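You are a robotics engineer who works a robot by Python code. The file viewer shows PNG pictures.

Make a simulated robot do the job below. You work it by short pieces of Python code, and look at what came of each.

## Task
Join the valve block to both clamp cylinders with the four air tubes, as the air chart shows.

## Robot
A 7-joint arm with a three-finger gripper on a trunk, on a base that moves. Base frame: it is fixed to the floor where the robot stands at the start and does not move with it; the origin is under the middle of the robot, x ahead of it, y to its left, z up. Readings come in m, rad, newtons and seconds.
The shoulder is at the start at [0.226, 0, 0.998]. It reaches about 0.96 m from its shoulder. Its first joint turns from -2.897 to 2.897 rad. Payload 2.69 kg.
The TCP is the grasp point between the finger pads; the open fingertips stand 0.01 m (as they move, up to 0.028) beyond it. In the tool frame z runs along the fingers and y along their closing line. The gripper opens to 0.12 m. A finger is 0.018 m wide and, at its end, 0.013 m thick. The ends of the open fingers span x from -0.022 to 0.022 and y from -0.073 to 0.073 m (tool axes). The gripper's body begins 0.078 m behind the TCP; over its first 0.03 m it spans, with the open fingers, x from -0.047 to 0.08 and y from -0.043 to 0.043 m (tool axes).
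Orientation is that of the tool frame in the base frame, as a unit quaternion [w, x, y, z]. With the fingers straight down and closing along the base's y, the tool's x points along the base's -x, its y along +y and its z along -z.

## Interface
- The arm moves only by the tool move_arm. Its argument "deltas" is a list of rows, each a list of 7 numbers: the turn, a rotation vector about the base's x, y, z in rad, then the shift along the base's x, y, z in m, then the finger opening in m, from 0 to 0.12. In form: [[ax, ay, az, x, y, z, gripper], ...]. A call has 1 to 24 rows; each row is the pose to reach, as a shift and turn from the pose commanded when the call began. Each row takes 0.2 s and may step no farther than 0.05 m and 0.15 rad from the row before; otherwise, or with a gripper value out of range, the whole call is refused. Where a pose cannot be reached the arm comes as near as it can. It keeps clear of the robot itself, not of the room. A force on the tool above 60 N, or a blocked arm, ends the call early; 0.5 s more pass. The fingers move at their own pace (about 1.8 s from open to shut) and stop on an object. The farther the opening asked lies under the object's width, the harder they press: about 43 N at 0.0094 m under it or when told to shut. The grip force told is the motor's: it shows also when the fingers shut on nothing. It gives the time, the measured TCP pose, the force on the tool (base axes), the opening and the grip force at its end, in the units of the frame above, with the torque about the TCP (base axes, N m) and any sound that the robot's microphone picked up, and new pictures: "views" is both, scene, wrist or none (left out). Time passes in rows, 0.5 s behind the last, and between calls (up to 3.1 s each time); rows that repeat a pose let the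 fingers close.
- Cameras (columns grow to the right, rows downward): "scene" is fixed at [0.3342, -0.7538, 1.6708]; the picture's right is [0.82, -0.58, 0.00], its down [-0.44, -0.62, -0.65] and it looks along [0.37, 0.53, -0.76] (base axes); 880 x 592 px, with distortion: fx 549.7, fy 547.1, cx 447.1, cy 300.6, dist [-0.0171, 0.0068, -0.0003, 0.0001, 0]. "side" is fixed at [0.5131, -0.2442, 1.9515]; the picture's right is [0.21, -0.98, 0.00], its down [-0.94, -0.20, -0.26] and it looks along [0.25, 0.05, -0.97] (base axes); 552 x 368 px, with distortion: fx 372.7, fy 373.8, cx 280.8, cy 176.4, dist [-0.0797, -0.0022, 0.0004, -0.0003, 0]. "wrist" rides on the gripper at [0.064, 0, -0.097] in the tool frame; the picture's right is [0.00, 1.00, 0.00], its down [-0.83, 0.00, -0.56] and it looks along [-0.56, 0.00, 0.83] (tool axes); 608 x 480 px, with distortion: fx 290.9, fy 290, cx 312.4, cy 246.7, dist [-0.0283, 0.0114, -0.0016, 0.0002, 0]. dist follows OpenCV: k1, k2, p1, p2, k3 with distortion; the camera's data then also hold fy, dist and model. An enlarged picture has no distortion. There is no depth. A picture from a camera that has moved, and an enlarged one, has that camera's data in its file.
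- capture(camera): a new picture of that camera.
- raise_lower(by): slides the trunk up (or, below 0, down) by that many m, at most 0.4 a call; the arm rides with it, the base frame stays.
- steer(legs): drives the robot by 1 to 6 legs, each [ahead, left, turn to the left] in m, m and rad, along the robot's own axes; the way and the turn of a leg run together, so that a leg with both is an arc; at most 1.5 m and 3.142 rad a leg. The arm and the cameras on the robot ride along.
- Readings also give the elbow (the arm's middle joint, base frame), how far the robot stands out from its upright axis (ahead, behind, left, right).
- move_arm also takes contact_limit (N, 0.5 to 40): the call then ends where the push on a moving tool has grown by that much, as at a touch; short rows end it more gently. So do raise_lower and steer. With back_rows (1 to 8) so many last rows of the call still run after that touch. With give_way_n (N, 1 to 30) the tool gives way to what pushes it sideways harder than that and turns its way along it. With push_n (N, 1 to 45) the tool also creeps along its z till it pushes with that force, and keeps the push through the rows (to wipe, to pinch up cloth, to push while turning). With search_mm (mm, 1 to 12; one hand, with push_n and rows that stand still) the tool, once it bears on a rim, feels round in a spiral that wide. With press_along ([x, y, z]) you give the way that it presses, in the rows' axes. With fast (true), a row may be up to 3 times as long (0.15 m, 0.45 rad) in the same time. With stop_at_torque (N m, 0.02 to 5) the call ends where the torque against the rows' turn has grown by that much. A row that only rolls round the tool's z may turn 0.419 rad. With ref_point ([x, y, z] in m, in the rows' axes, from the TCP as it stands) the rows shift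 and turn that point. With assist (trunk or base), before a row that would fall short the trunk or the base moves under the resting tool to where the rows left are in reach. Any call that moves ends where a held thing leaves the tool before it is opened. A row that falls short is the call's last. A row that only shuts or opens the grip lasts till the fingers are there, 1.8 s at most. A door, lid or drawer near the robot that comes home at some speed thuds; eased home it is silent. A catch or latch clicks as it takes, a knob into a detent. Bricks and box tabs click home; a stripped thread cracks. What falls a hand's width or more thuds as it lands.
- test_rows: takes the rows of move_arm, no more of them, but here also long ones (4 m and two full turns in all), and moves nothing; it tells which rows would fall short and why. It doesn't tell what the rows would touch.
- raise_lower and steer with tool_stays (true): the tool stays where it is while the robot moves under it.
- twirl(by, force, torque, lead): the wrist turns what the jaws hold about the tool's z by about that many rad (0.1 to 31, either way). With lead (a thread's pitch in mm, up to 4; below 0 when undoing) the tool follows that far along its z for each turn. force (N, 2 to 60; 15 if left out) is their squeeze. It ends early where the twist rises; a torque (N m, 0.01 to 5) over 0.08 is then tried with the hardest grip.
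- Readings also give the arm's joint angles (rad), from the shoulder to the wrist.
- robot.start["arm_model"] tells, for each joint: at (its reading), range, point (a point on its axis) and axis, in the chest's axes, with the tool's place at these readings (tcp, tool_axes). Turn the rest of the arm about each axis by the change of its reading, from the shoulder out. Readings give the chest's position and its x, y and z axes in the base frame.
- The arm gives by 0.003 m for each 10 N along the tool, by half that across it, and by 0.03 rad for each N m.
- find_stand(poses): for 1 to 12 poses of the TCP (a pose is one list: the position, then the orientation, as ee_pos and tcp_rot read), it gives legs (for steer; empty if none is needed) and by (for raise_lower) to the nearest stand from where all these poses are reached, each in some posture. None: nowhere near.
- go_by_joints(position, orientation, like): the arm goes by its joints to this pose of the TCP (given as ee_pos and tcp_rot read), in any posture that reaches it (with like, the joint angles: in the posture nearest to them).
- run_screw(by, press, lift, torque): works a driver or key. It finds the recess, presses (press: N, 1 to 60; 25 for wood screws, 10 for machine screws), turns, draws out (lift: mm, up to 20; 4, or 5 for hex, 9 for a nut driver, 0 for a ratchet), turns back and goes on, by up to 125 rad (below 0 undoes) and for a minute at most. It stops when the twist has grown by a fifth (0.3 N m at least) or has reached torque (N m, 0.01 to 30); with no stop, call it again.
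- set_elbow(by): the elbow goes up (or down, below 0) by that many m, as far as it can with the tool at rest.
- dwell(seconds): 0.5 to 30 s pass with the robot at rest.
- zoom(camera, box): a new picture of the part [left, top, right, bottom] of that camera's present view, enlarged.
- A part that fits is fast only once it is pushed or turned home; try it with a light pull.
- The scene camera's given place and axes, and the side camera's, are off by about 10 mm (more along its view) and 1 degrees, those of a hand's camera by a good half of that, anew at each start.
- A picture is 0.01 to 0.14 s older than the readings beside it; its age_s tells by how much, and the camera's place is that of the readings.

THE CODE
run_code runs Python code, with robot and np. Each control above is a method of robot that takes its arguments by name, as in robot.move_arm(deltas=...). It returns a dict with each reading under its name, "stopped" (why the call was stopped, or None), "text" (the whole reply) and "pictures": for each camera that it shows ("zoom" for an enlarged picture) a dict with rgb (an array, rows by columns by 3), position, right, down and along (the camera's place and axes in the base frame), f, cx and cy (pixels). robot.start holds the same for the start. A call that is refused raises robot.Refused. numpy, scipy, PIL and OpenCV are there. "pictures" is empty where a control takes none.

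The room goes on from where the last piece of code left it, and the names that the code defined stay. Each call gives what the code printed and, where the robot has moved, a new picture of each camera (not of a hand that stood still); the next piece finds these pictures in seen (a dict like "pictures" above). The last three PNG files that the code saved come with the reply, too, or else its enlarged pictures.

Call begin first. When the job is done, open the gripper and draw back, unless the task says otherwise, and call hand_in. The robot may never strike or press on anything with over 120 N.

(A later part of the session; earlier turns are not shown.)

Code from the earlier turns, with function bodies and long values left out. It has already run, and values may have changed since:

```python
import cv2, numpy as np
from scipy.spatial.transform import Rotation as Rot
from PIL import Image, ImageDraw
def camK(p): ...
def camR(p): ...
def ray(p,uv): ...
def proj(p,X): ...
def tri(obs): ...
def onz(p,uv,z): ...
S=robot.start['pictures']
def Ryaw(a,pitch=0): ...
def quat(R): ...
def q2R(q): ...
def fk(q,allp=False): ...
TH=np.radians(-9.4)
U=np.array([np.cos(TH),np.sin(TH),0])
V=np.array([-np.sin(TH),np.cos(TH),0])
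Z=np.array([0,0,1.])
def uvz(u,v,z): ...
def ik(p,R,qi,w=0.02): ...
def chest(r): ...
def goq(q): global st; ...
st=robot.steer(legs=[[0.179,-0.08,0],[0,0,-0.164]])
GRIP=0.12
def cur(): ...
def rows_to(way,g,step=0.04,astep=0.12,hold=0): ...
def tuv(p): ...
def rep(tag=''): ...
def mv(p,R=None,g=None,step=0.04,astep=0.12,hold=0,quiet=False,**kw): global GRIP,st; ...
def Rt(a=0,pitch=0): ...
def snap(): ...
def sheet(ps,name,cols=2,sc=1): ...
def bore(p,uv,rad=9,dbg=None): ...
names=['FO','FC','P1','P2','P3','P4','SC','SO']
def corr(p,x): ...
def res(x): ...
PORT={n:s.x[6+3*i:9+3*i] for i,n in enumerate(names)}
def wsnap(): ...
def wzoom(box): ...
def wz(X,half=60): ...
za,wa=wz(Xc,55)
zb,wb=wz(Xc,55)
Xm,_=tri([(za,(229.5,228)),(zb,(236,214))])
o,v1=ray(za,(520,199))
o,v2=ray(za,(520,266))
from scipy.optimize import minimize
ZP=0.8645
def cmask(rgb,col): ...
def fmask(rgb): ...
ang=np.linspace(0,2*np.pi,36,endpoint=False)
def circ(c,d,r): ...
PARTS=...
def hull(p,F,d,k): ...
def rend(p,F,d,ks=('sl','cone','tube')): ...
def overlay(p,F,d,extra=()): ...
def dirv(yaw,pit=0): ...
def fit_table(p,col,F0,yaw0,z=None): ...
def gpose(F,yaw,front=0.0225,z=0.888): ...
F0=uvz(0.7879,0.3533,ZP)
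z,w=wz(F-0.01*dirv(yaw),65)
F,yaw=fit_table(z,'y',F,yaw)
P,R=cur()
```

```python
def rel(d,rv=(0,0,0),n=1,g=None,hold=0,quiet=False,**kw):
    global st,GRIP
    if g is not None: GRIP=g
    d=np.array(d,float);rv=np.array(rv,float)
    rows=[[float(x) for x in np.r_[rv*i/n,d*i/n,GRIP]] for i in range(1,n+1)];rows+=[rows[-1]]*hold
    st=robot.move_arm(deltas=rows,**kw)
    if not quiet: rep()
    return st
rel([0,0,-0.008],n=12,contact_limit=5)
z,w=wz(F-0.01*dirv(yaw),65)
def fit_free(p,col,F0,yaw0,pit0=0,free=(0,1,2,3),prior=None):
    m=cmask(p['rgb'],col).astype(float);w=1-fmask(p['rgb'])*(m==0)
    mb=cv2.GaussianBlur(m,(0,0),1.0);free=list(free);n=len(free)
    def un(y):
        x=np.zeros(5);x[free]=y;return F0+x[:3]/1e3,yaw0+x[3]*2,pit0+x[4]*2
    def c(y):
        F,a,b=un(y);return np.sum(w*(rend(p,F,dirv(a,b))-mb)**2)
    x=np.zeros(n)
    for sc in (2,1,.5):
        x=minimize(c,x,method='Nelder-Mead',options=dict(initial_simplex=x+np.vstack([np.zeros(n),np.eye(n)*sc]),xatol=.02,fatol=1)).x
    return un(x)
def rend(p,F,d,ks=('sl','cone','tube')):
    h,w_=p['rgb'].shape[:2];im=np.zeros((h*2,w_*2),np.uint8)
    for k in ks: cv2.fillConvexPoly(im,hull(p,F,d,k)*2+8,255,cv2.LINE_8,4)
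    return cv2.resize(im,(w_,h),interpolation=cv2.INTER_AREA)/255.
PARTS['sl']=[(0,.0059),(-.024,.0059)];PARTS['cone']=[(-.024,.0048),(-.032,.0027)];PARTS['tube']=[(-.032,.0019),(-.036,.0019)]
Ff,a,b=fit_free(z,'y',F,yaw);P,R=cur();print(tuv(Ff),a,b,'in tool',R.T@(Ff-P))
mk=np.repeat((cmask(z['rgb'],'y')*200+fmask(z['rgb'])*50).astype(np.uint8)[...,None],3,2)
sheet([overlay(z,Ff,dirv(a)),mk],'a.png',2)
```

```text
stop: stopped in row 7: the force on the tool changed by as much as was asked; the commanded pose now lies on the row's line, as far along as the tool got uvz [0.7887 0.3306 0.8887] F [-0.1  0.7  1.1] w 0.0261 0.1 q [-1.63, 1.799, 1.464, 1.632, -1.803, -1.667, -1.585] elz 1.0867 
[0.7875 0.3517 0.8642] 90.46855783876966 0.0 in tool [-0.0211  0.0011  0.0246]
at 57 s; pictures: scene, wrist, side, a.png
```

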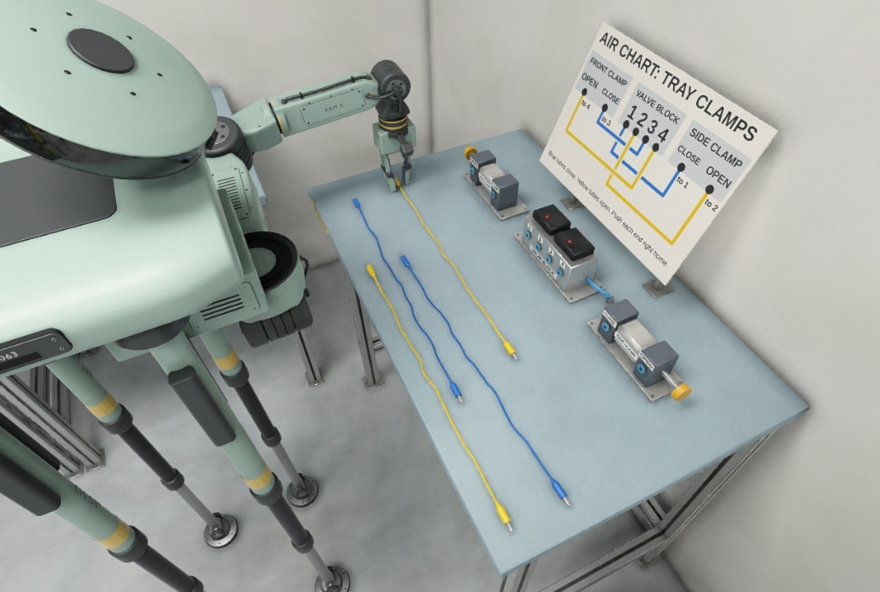

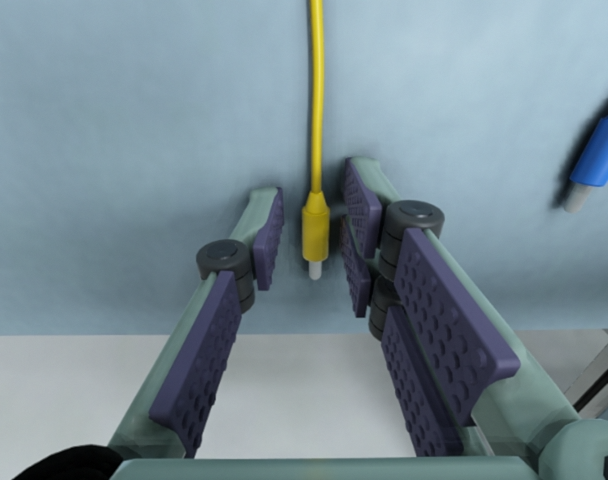

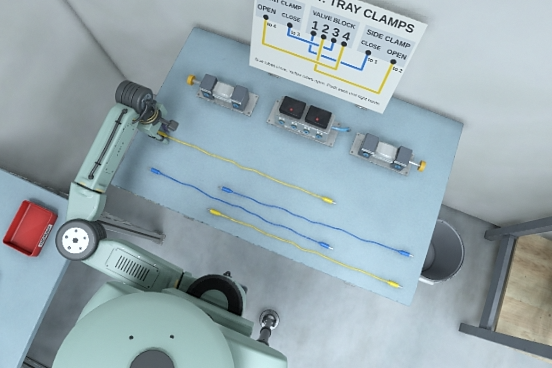

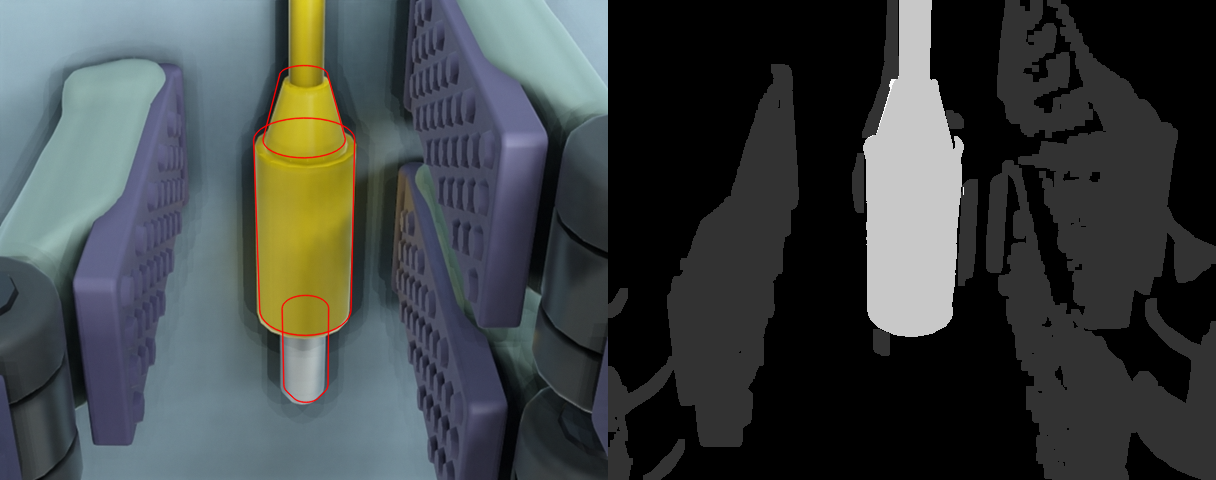

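```python
def fmask(rgb):
    h=cv2.cvtColor(cv2.GaussianBlur(rgb,(5,5),0),cv2.COLOR_RGB2HSV).astype(float);H,Sa,Va=h[...,0],h[...,1]/255,h[...,2]
    m=(((H>116)&(H<180))|(H<14))&(Sa>0.12)&(Va>30)
    m=cv2.morphologyEx(m.astype(np.uint8),cv2.MORPH_OPEN,np.ones((3,3),np.uint8))
    return cv2.dilate(m,np.ones((7,7),np.uint8))>0
P,R=cur()
rel(R@np.array([0.0008,0.0011,-0.0005]),hold=1)
rel([0,0,0],g=0.005,hold=3)
z1,w=wz(F-0.01*dirv(yaw),65)
rel([0,0,0.03],n=4,hold=2)
P,R=cur();z2,w=wz(P+R@np.array([-0.012,0,0.024]),65)
Ff,a,b=fit_free(z2,'y',P+R@np.array([-0.022,0,0.024]),yaw);print(tuv(Ff),a,b,'in tool',R.T@(Ff-P))
sheet([z1,overlay(z2,Ff,dirv(a))],'a.png',2)
```

```text
stop: None uvz [0.789  0.3307 0.8897] F [-0.3  0.7  0.3] w 0.0261 0.1 q [-1.632, 1.799, 1.464, 1.632, -1.803, -1.667, -1.585] elz 1.0849 
 stop: None uvz [0.7889 0.3307 0.8896] F [0.2 0.6 0.2] w 0.0122 26.2 q [-1.632, 1.799, 1.464, 1.632, -1.803, -1.667, -1.585] elz 1.0849 
 stop: None uvz [0.7895 0.3308 0.9185] F [-0.5  0.7 -0.6] w 0.0122 26.8 q [-1.623, 1.829, 1.421, 1.599, -1.833, -1.716, -1.574] elz 1.0958 
[0.7881 0.3531 0.8921] 89.42100632964087 0.0 in tool [-0.0223  0.0013  0.0265]
at 60 s; pictures: scene, wrist, side, a.png
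```

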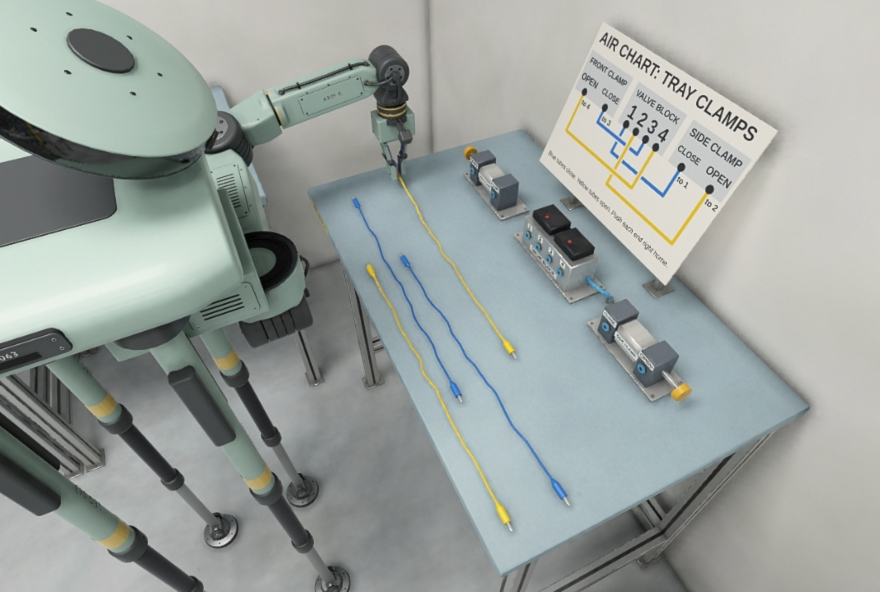

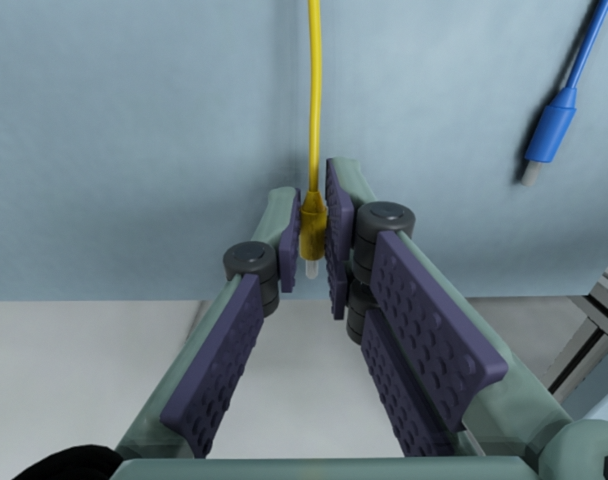

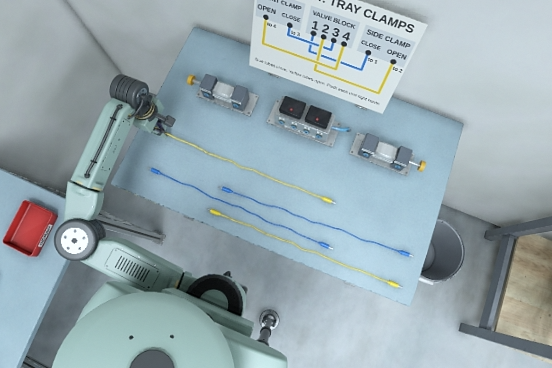

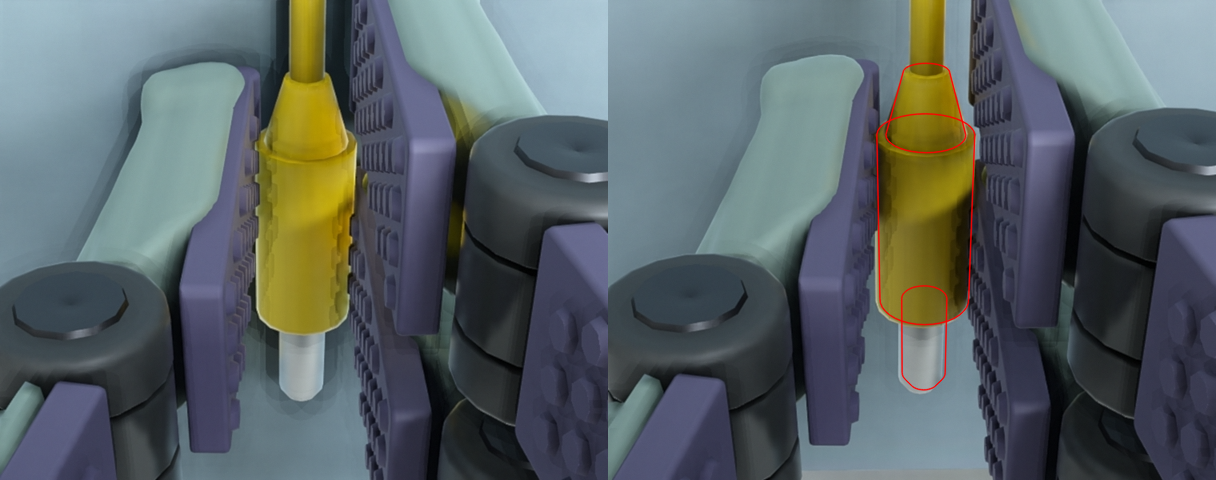

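```python
def fzoom(cam,X,half):
    p=S[cam];c=proj(p,X)[0]+OFF.get(cam,0);h,w_=p['rgb'].shape[:2];hw=half*w_/h
    r=robot.zoom(camera=cam,box=[int(c[0]-hw),int(c[1]-half),int(c[0]+hw),int(c[1]+half)]);return r['pictures']['zoom']
OFF={}
print(proj(S['scene'],np.array([PORT[n] for n in names])))
FT=np.array([-0.0218,0.0008,0.0250])
def tcp_for(port,gap,R): # gap: pin tip to bore
    return port-(gap+0.014)*U-R@FT
rel([0,0,0],g=0.002,hold=1,quiet=True)
mv(uvz(0.84,0.27,0.93),Rt(20),step=0.02,astep=0.08)
mv(tcp_for(PORT['FO'],0.010,Rt(0)),Rt(0),step=0.015,astep=0.08,hold=2)
P,R=cur();z2,w=wz(P+R@np.array([-0.028,0,0.024]),60)
zs=fzoom('scene',PORT['FO']-0.02*U,45)
Image.fromarray(overlay(z2,P+R@FT,-R[:,0],[PORT['FO']])).save('a.png');Image.fromarray(zs['rgb']).save('b.png')
```

```text
[[462.6433 167.3786]
 [483.1468 191.7882]
 [517.084  233.1849]
 [527.1147 245.3213]
 [537.5767 257.9673]
 [548.9208 271.2484]
 [595.5808 326.7406]
 [631.9132 370.0781]]
 stop: None uvz [0.8403 0.2698 0.9296] F [ 0.6 -0.  -0.1] w 0.0122 27.1 q [-1.468, 1.787, 1.347, 1.597, -1.796, -1.785, -0.522] elz 1.0848 
 stop: None uvz [0.8985 0.2482 0.9273] F [-0.3  1.2  0.6] w 0.0122 26.3 q [-1.292, 1.768, 1.368, 1.447, -1.745, -1.794, -0.199] elz 1.08
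at 67 s; pictures: scene, wrist, side, a.png, b.png
```

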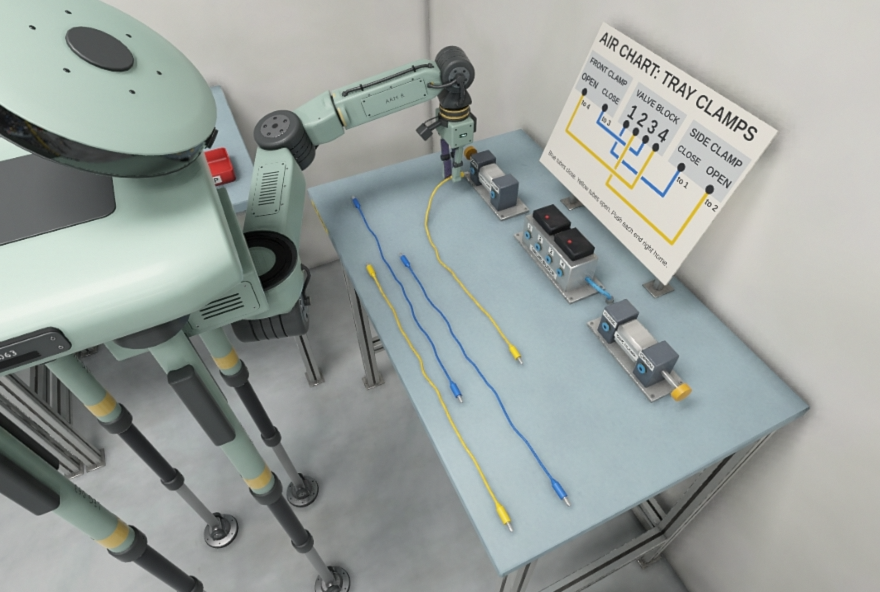

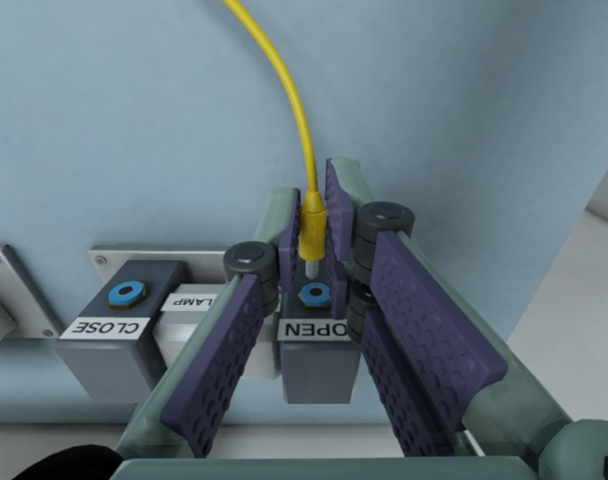

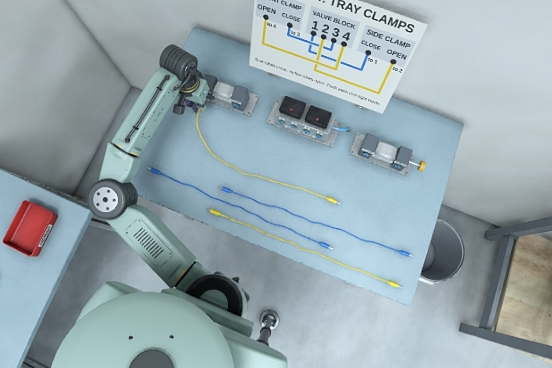

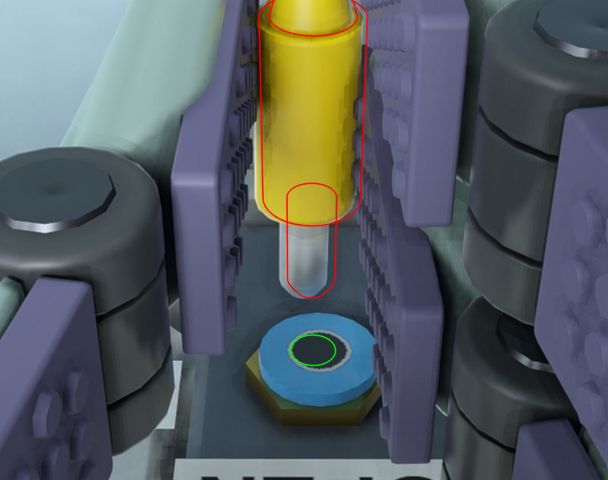

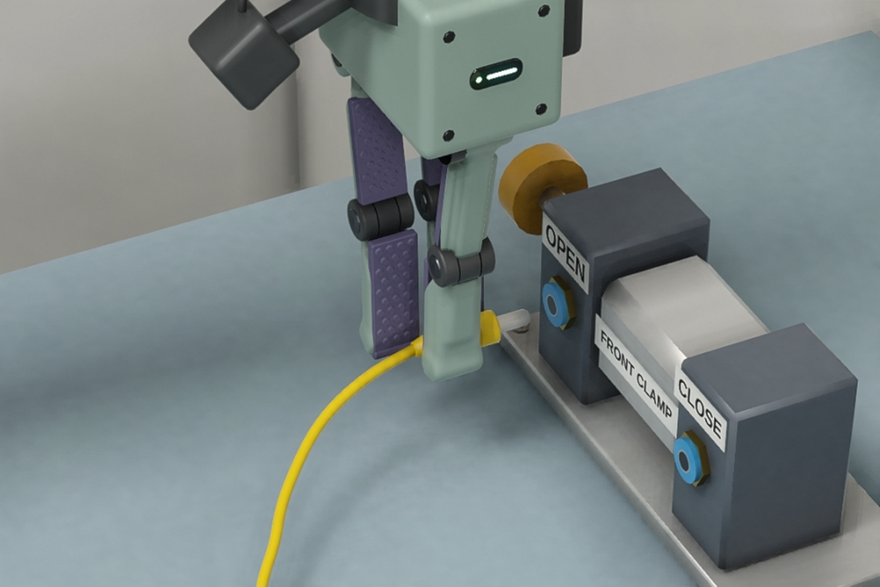

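```python
def onu(p,uv,u):
    o,v=ray(p,uv);return o+v*(u-o@U)/(v@U)
def reloff(zw,zs,tipw,borew,tips,bores,port):
    B=onu(zw,borew,port@U)
    o,v=ray(zs,bores);t=(B-o)/np.linalg.norm(B-o)
    D=Rot.from_rotvec(np.cross(v,t)).as_matrix();q=dict(zs);q['right'],q['down'],q['along']=(D@camR(zs)).T
    T,e=tri([(zw,tipw),(q,tips)]);P,R=zw['tcp']
    print('B',tuv(B),'T',tuv(T),'B-T mm',tuv(B-T)*1e3,'err',np.round(e,4),'tip in tool',R.T@(T-P))
    return B,T
def crop(p,c,h=40,s=6):
    x,y=int(c[0]),int(c[1]);im=cv2.resize(p['rgb'][y-h:y+h,x-h:x+h],None,fx=s,fy=s,interpolation=cv2.INTER_CUBIC)
    for k in range(-h,h):
        if (x+k)%10==0: 
            X=int((k+h+.5)*s);cv2.line(im,(X,0),(X,8),(255,0,0),1);cv2.putText(im,str(x+k),(X-12,20),0,.35,(255,0,0))
        if (y+k)%10==0: 
            Y=int((k+h+.5)*s);cv2.line(im,(0,Y),(8,Y),(255,0,0),1);cv2.putText(im,str(y+k),(10,Y+4),0,.35,(255,0,0))
    return im
B,T=reloff(z2,zs,(303,287),(321,350),(527,319),(553,302),PORT['FO'])
sheet([crop(z2,(312,320),60,5),crop(zs,(530,315),60,5)],'a.png')
```

```text
B [0.9457 0.2508 0.9014] T [0.9348 0.2482 0.9001] B-T mm [10.9621  2.6209  1.222 ] err [0.001 0.001] tip in tool [-0.0363 -0.0003  0.0272]
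at 67 s; pictures: a.png
```

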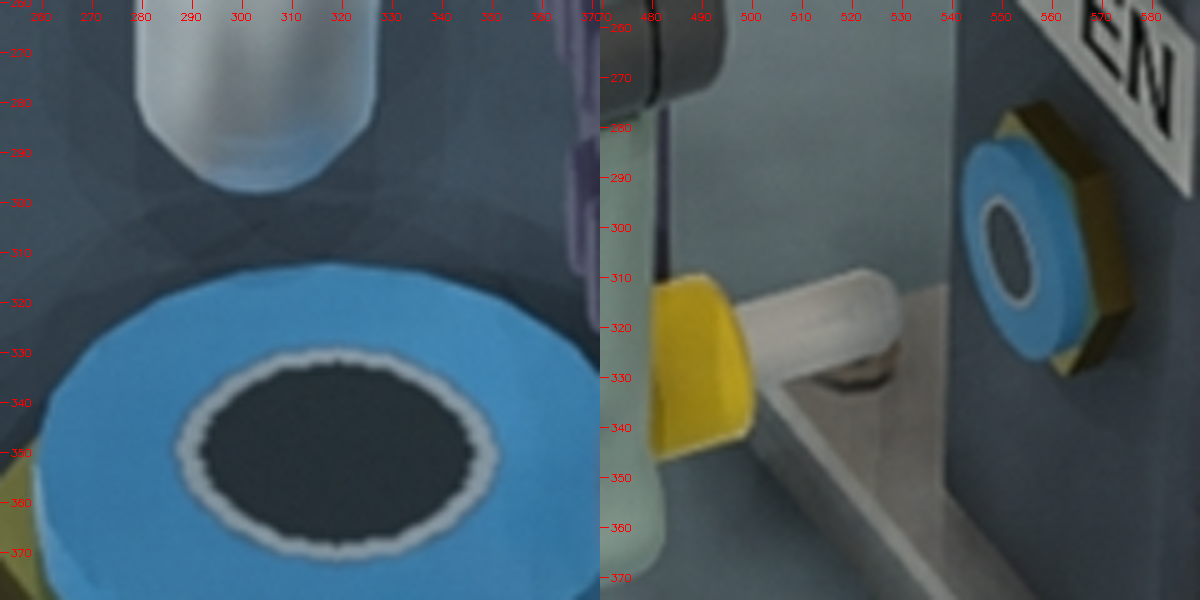

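```python
B,T=reloff(z2,zs,(303,288),(319,350.5),(527.5,317.5),(551.5,305),PORT['FO'])
print('tool axis',tuv(-cur()[1][:,0]))
d=B-T-0.004*U
rel(d,n=3,hold=2,g=0.002)
def look2(port,half=40):
    global z2,zs,w
    P,R=cur();z2,w=wz(P+R@np.array([-0.030,0,0.025]),half+10)
    zs=fzoom('scene',port-0.005*U,25)
    sheet([crop(z2,(304,260),150,2),crop(zs,(440,294),150,2)],'a.png')
OFF['scene']=np.array([9,1.5])
look2(PORT['FO'])
```

```text
B [0.9457 0.2506 0.9015] T [0.9352 0.2483 0.9011] B-T mm [10.5693  2.2616  0.3823] err [0.0002 0.0002] tip in tool [-0.0366 -0.0002  0.0262]
tool axis [ 1.      0.0079 -0.0002]
 stop: None uvz [0.905  0.2507 0.9266] F [-0.5  0.  -0.3] w 0.0122 26.7 q [-1.274, 1.766, 1.372, 1.417, -1.737, -1.794, -0.187] elz 1.0745
at 69 s; pictures: scene, wrist, side, a.png
```

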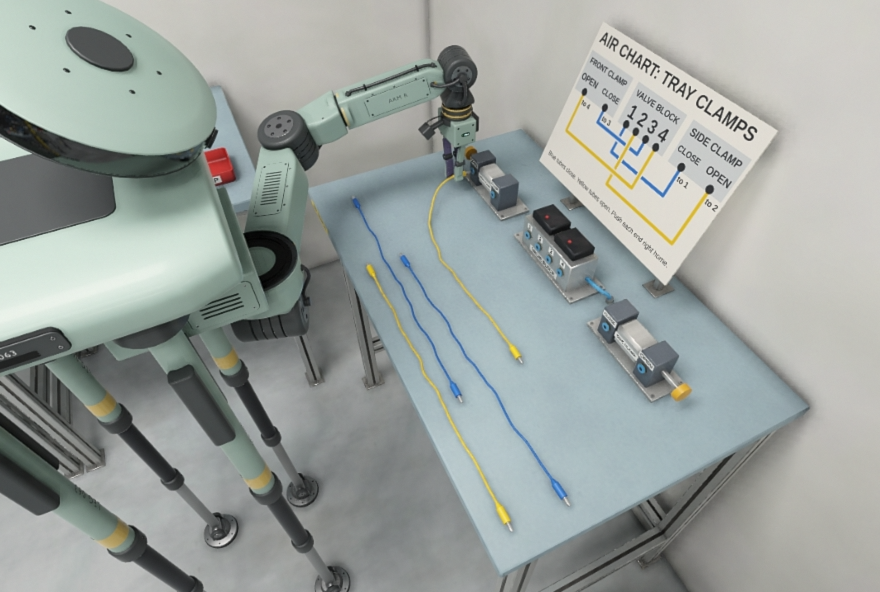

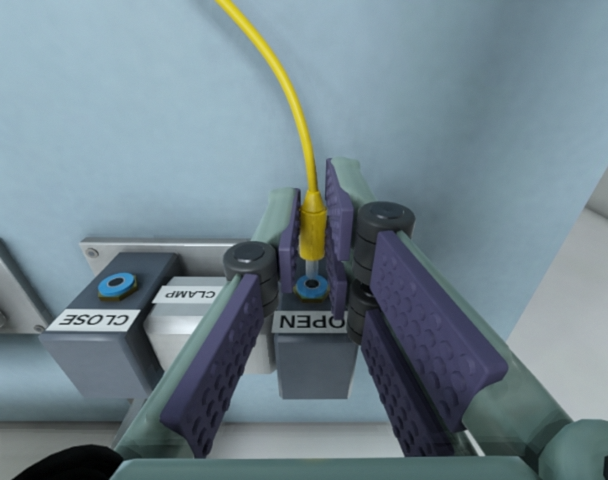

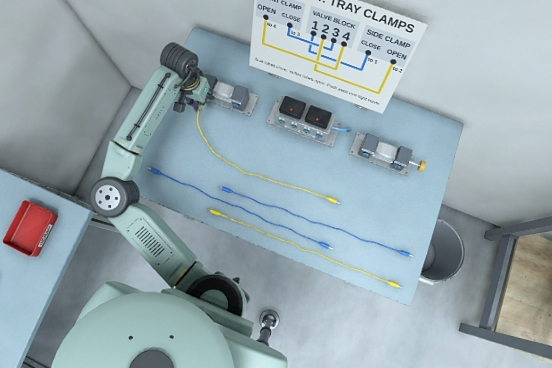

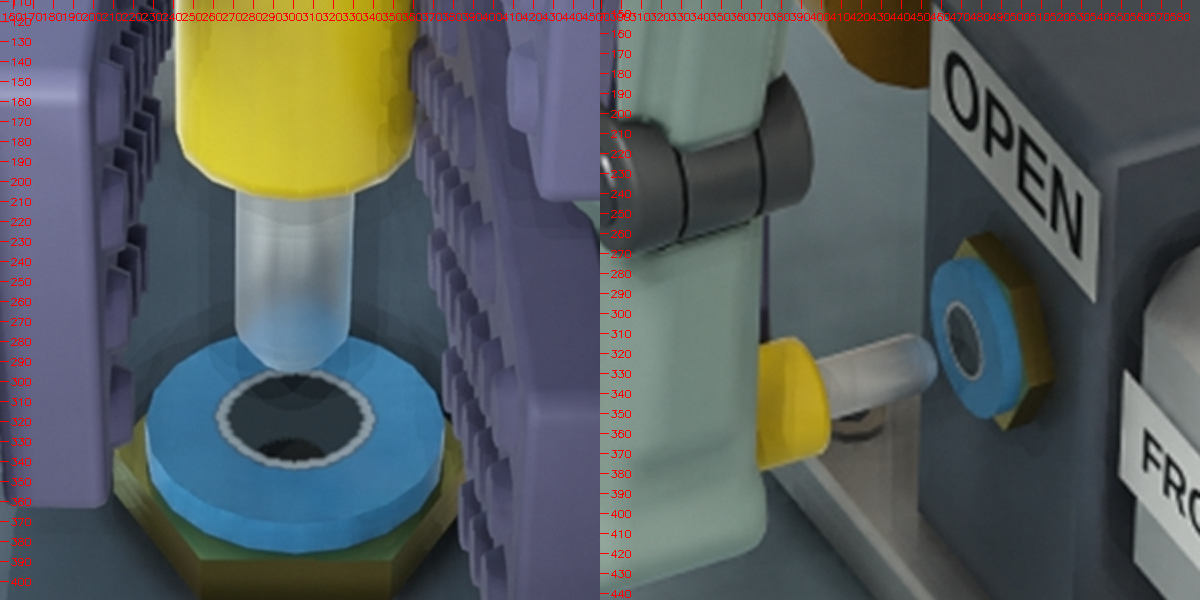

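```python
B,T=reloff(z2,zs,(301,286),(302,319),(455,323),(472.5,314),PORT['FO'])
d=tuv(B-T);print(d)
if abs(d[1])<0.001 and abs(d[2])<0.001:
    rel(0.012*U+d[1]*V+d[2]*Z,n=12,hold=2,contact_limit=10);print(st['text'])
look2(PORT['FO'])
```

```text
B [0.9457 0.2506 0.9011] T [0.9418 0.2504 0.9003] B-T mm [3.9164 0.1413 0.7966] err [0. 0.] tip in tool [-0.0368 -0.0005  0.0263]
[0.0039 0.0001 0.0008]
 stop: None uvz [0.9169 0.2505 0.9273] F [-4.2 -0.6 -0.4] w 0.0122 26.2 q [-1.236, 1.766, 1.379, 1.363, -1.73, -1.801, -0.168] elz 1.0756 
clock: 72.3
ee_pos: [0.9455, 0.0974, 0.9273]
tcp_rot: [-0.003, 0.08, 0.997, -0.001]
contact_force: [-4.2, 0.1, -0.4]
mean force: [-3.84, -0.13, -0.15]
torque: [-0.01, 0.06, -0.02]
width: 0.0122
finger_force: 26.2
joint angles: [-1.236, 1.766, 1.379, 1.363, -1.73, -1.801, -0.168]
elbow: [0.6053, 0.1793, 1.0756]
joints allow a turn about the tool's z of: [3.142, -2.793]
trunk travel left (down, up): [-0.576, 0.038]
robot x, y, heading: [0.1829, -0.0793, -0.158]
stands out: [0.771, 0.306, 0.386, 0.306]
chest position: [0.3072, -0.1008, 0.9996]
chest axes: [[0.987, -0.1604, 0.0002], [0.1604, 0.987, 0.0], [-0.0002, 0.0, 1.0]]
at 72 s; pictures: scene, wrist, side, a.png
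```

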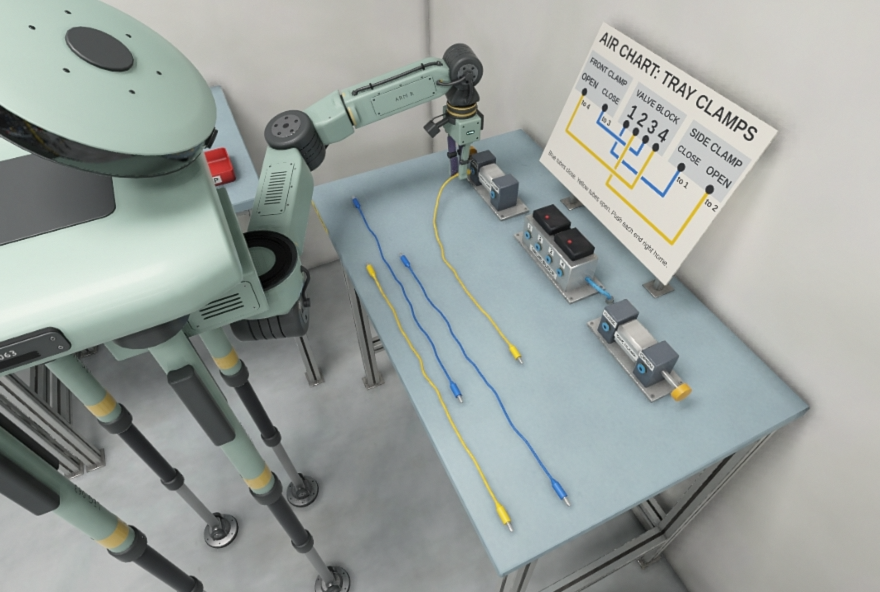

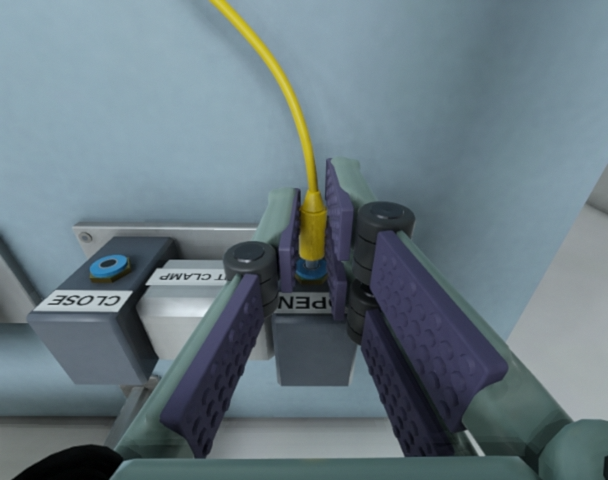

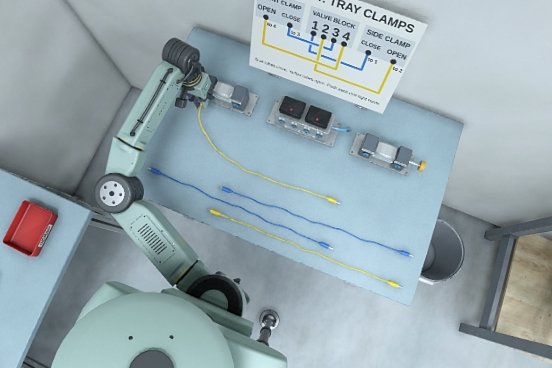

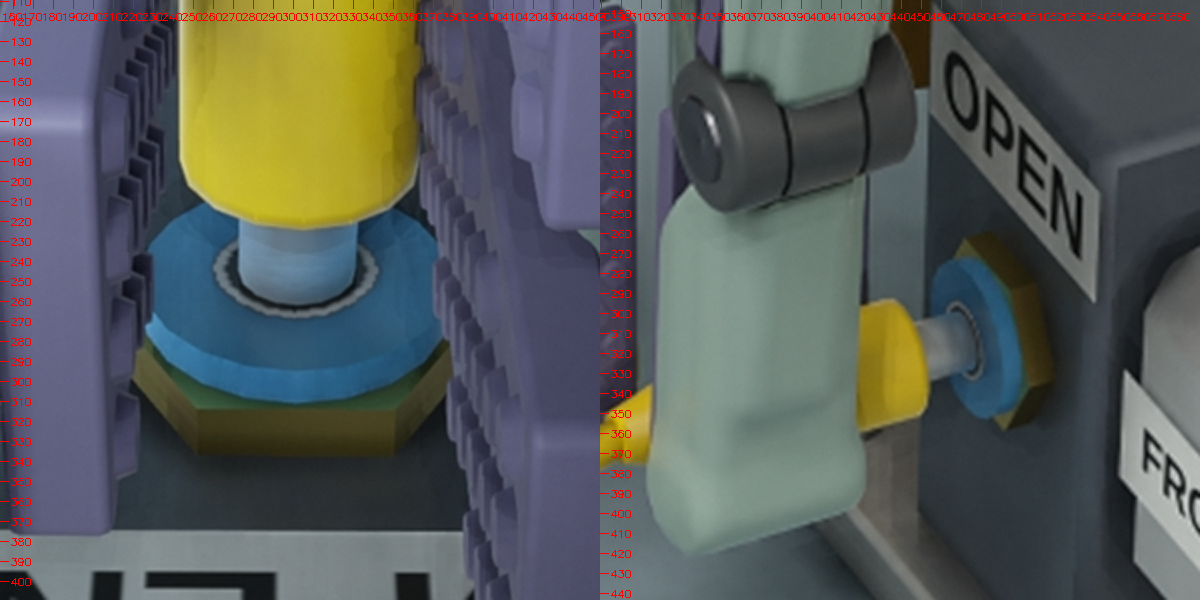

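```python
def mf(): return tuv(st.get('mean force',st['contact_force']))
def extra():
    return [l for l in st['text'].split('\n') if any(k in l.lower() for k in('sound','click','heard','micro','slid','slip','thud'))]
for i in range(8):
    rel(0.0013*U,n=2,hold=2,quiet=True)
    print(tuv(st['ee_pos']),mf().round(1),st['torque'],st['stopped'],extra())
    if mf()[0]<-18: break
look2(PORT['FO'])
```

```text
[0.918  0.2505 0.9277] [-4.5 -1.4  0.3] [-0.02, 0.08, -0.08] None []
[0.9184 0.2506 0.9278] [-5.7 -1.4 -0.2] [0.02, 0.13, -0.06] None []
[0.9188 0.2516 0.929 ] [-9.4 -1.8  0.2] [-0.03, 0.18, -0.05] None []
[0.9186 0.251  0.9293] [-11.4  -2.1  -0.3] [0.0, 0.24, -0.09] None []
[0.9189 0.2511 0.9293] [-13.   -2.1   0.3] [-0.01, 0.31, -0.07] None []
[0.922  0.2511 0.929 ] [-10.4  -1.4  -0.2] [0.03, 0.26, 0.01] None []
[0.9236 0.2513 0.928 ] [-10.3  -2.4  -0. ] [-0.02, 0.21, -0.04] None ['heard: snap']
[0.9237 0.2513 0.928 ] [-13.8  -2.8  -0.7] [-0.04, 0.29, -0.03] None []
at 80 s; pictures: scene, wrist, side, a.png
```

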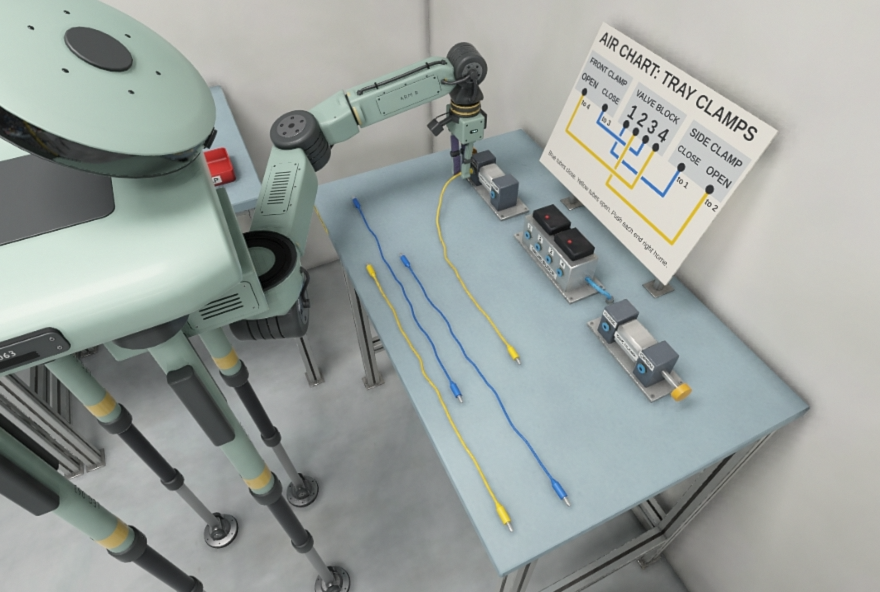

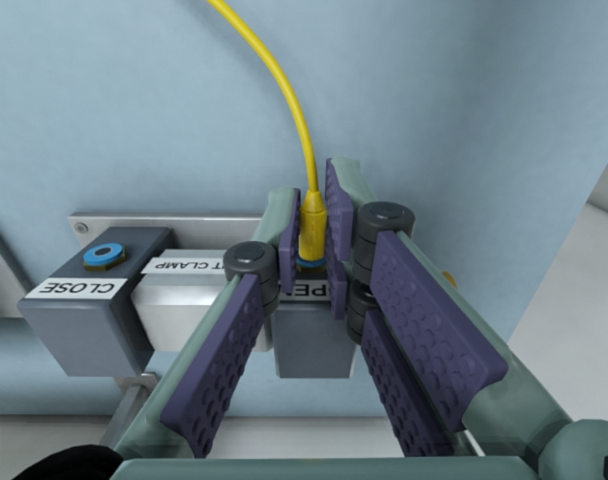

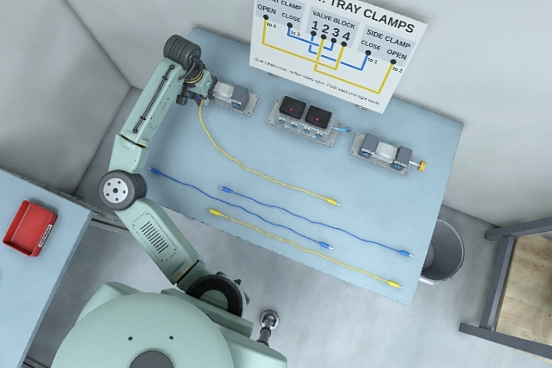

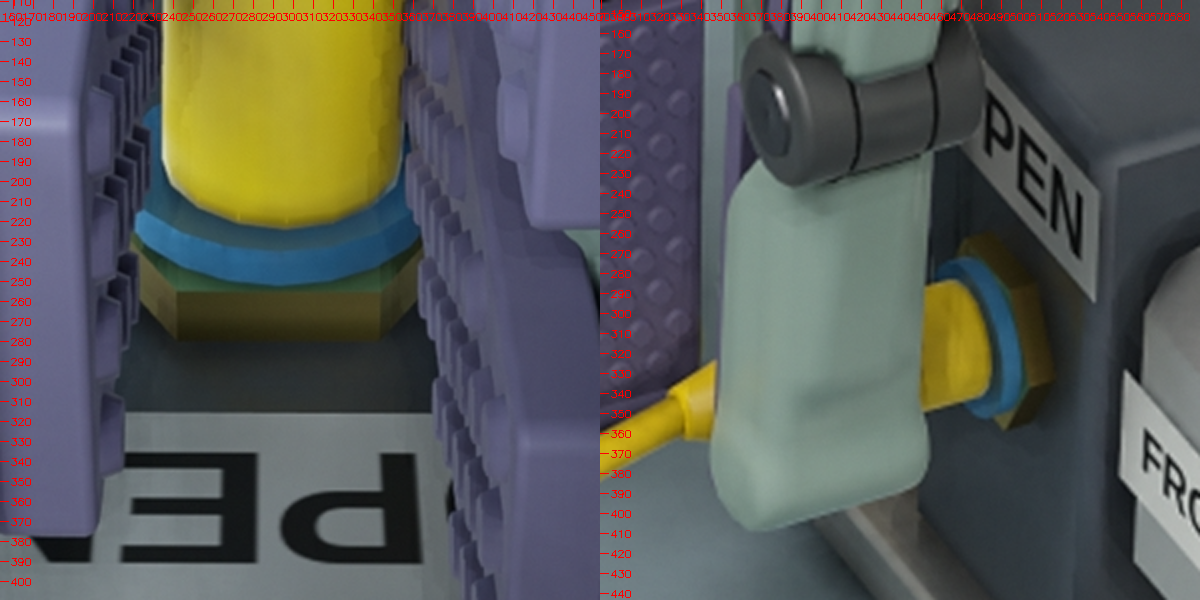

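```python
def tug(lim=4):
    rel(-max(0,-mf()[0]/2800)*U,n=3,hold=2,quiet=True);u0=tuv(st['ee_pos'])[0];print('relaxed',tuv(st['ee_pos']),mf().round(1))
    tot=0
    for i in range(5):
        rel(-0.001*U,n=2,hold=2,quiet=True);tot+=0.001;print('  pull',tuv(st['ee_pos']),mf().round(1),extra())
        if mf()[0]>lim: break
    ok=mf()[0]>lim and u0-tuv(st['ee_pos'])[0]<0.003
    rel(min(tot,mf()[0]/2800+0.0003)*U,n=2,hold=2,quiet=True);print('back',tuv(st['ee_pos']),mf().round(1),'held' if ok else 'NOT HELD')
    return ok
def release(g=0.022):
    rel([0,0,0],g=g,hold=2,quiet=True)
    rel(-0.003*U+0.05*Z,n=8,contact_limit=8)
ok=tug()
if ok:
    release()
    zs=fzoom('scene',PORT['FO']-0.005*U,25)
```

```text
relaxed [0.9234 0.2513 0.9277] [-0.6 -0.5 -2. ]
  pull [0.9233 0.2512 0.9276] [ 3.5  0.6 -2.9] []
  pull [0.9233 0.2512 0.9275] [ 5.9  0.3 -2.7] []
back [0.9233 0.2513 0.9276] [ 2.8 -0.7 -2.3] held
 stop: None uvz [0.9203 0.2509 0.9771] F [ 0.3 -0.  -0.1] w 0.0214 0.0 q [-1.201, 1.841, 1.347, 1.271, -1.775, -1.857, -0.133] elz 1.1039
at 88 s; pictures: scene, wrist, side, 122_zoom.png
```

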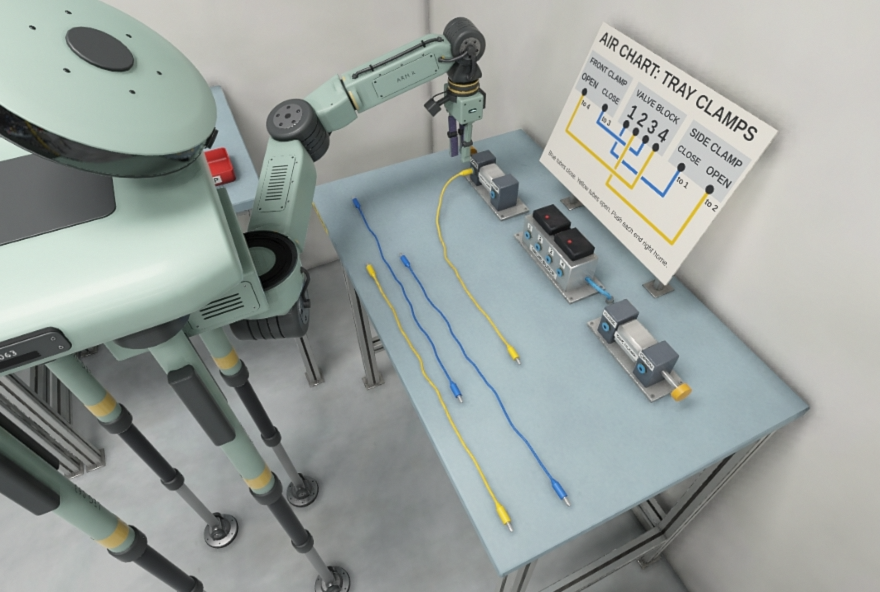

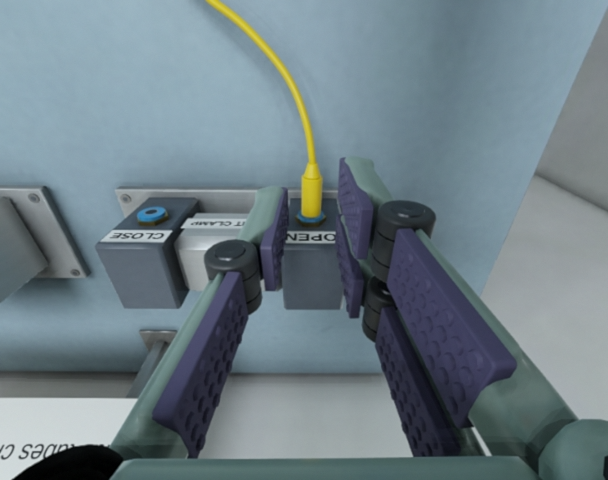

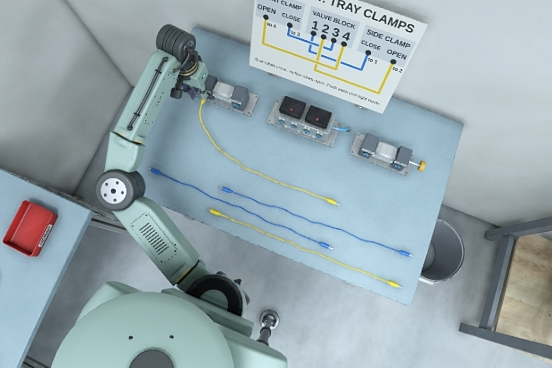

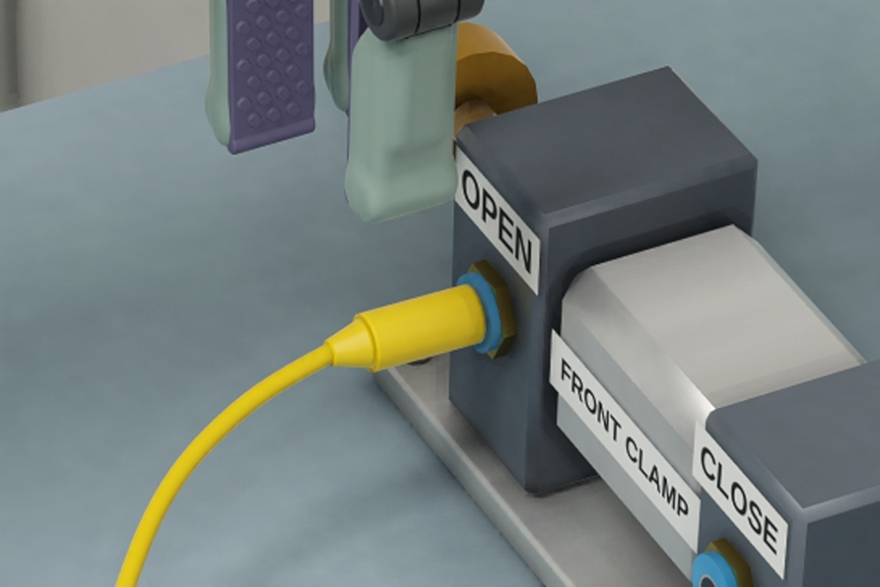

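```python
ZP=0.8635;FT=np.array([-0.0227,-0.0002,0.0262])
def scene_pt(uv,z=ZP): return onz(S['scene'],np.array(uv,float)-OFF['scene'],z)
def rough(rear,tip):
    a,b=scene_pt(rear),scene_pt(tip);d=b-a;yaw=np.degrees(np.arctan2(d@V,d@U));return b-0.014*dirv(yaw),yaw
def coarse(w,col,F0,yaw0,rad=0.02):
    m=cmask(w['rgb'],col).astype(np.float32)*2-1;best=None
    for a in range(-30,31,6):
        d=dirv(yaw0+a);t=rend(w,F0,d,('sl','cone')).astype(np.float32)
        ys,xs=np.nonzero(t>0);y0,y1,x0,x1=ys.min(),ys.max()+1,xs.min(),xs.max()+1
        sc=cv2.matchTemplate(m,t[y0:y1,x0:x1],cv2.TM_CCORR)
        Y,X=np.mgrid[:sc.shape[0],:sc.shape[1]];sc[np.hypot(Y-y0,X-x0)>rad*2000]=-1e9
        j,i=np.unravel_index(sc.argmax(),sc.shape)
        if best is None or sc[j,i]>best[0]: best=(sc[j,i],onz(w,proj(w,F0)[0]+[i-x0,j-y0],ZP),yaw0+a)
    return best[1],best[2]
def locate(col,F0,yaw0,do_coarse=True):
    if do_coarse: F0,yaw0=coarse(wsnap(),col,F0,yaw0)
    z,w=wz(F0-0.01*dirv(yaw0),60);F,yaw=fit_table(z,col,F0,yaw0);P,R=cur()
    print('plug',tuv(F),round(yaw,1),'in tool',R.T@(F-P));return F,yaw,overlay(z,F,dirv(yaw))
def hover(col,F0,yaw0):
    P,R=gpose(F0,yaw0,z=0.935);mv(P,R,g=0.04,hold=2)
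    F,yaw,o1=locate(col,F0,yaw0)
    P,R=gpose(F,yaw,z=0.905);mv(P,R,g=0.028,step=0.015,hold=2)
    F,yaw,o2=locate(col,F,yaw,False)
    sheet([o1,o2],'a.png');return F,yaw
F0,yaw0=rough((507,342),(521,364));print(tuv(F0),yaw0)
mv(uvz(0.84,0.2,0.98),Rt(-10))
mv(uvz(0.80,-0.15,0.97),Rt(-70))
F,yaw=hover('y',F0,yaw0)
```

```text
[ 0.7914 -0.2368  0.8635] -91.38600702702158
 stop: None uvz [0.8394 0.2001 0.9793] F [ 0.4  0.4 -0.2] w 0.0214 0.1 q [-1.426, 1.876, 1.283, 1.677, -1.916, -1.808, -0.155] elz 1.1176 
 stop: None uvz [ 0.8002 -0.1485  0.9719] F [-0.1  0.1  0. ] w 0.0214 0.0 q [-0.84, 1.937, 1.213, 2.004, -2.058, -1.724, -0.049] elz 1.1406 
 stop: None uvz [ 0.7918 -0.2164  0.9346] F [-1.1 -0.4  0.8] w 0.0394 0.0 q [-0.651, 1.864, 1.283, 2.025, -1.957, -1.686, 0.164] elz 1.1159 
plug [ 0.7849 -0.2382  0.8635] -91.7 in tool [-0.022  -0.0067  0.0711]
 stop: None uvz [ 0.7865 -0.2141  0.9045] F [ 1.   0.1 -0.2] w 0.0278 0.0 q [-0.663, 1.841, 1.328, 2.073, -1.925, -1.646, 0.138] elz 1.099 
plug [ 0.7858 -0.236   0.8635] -91.6 in tool [-0.0219 -0.0002  0.041 ]
at 93 s; pictures: scene, wrist, side, a.png
```

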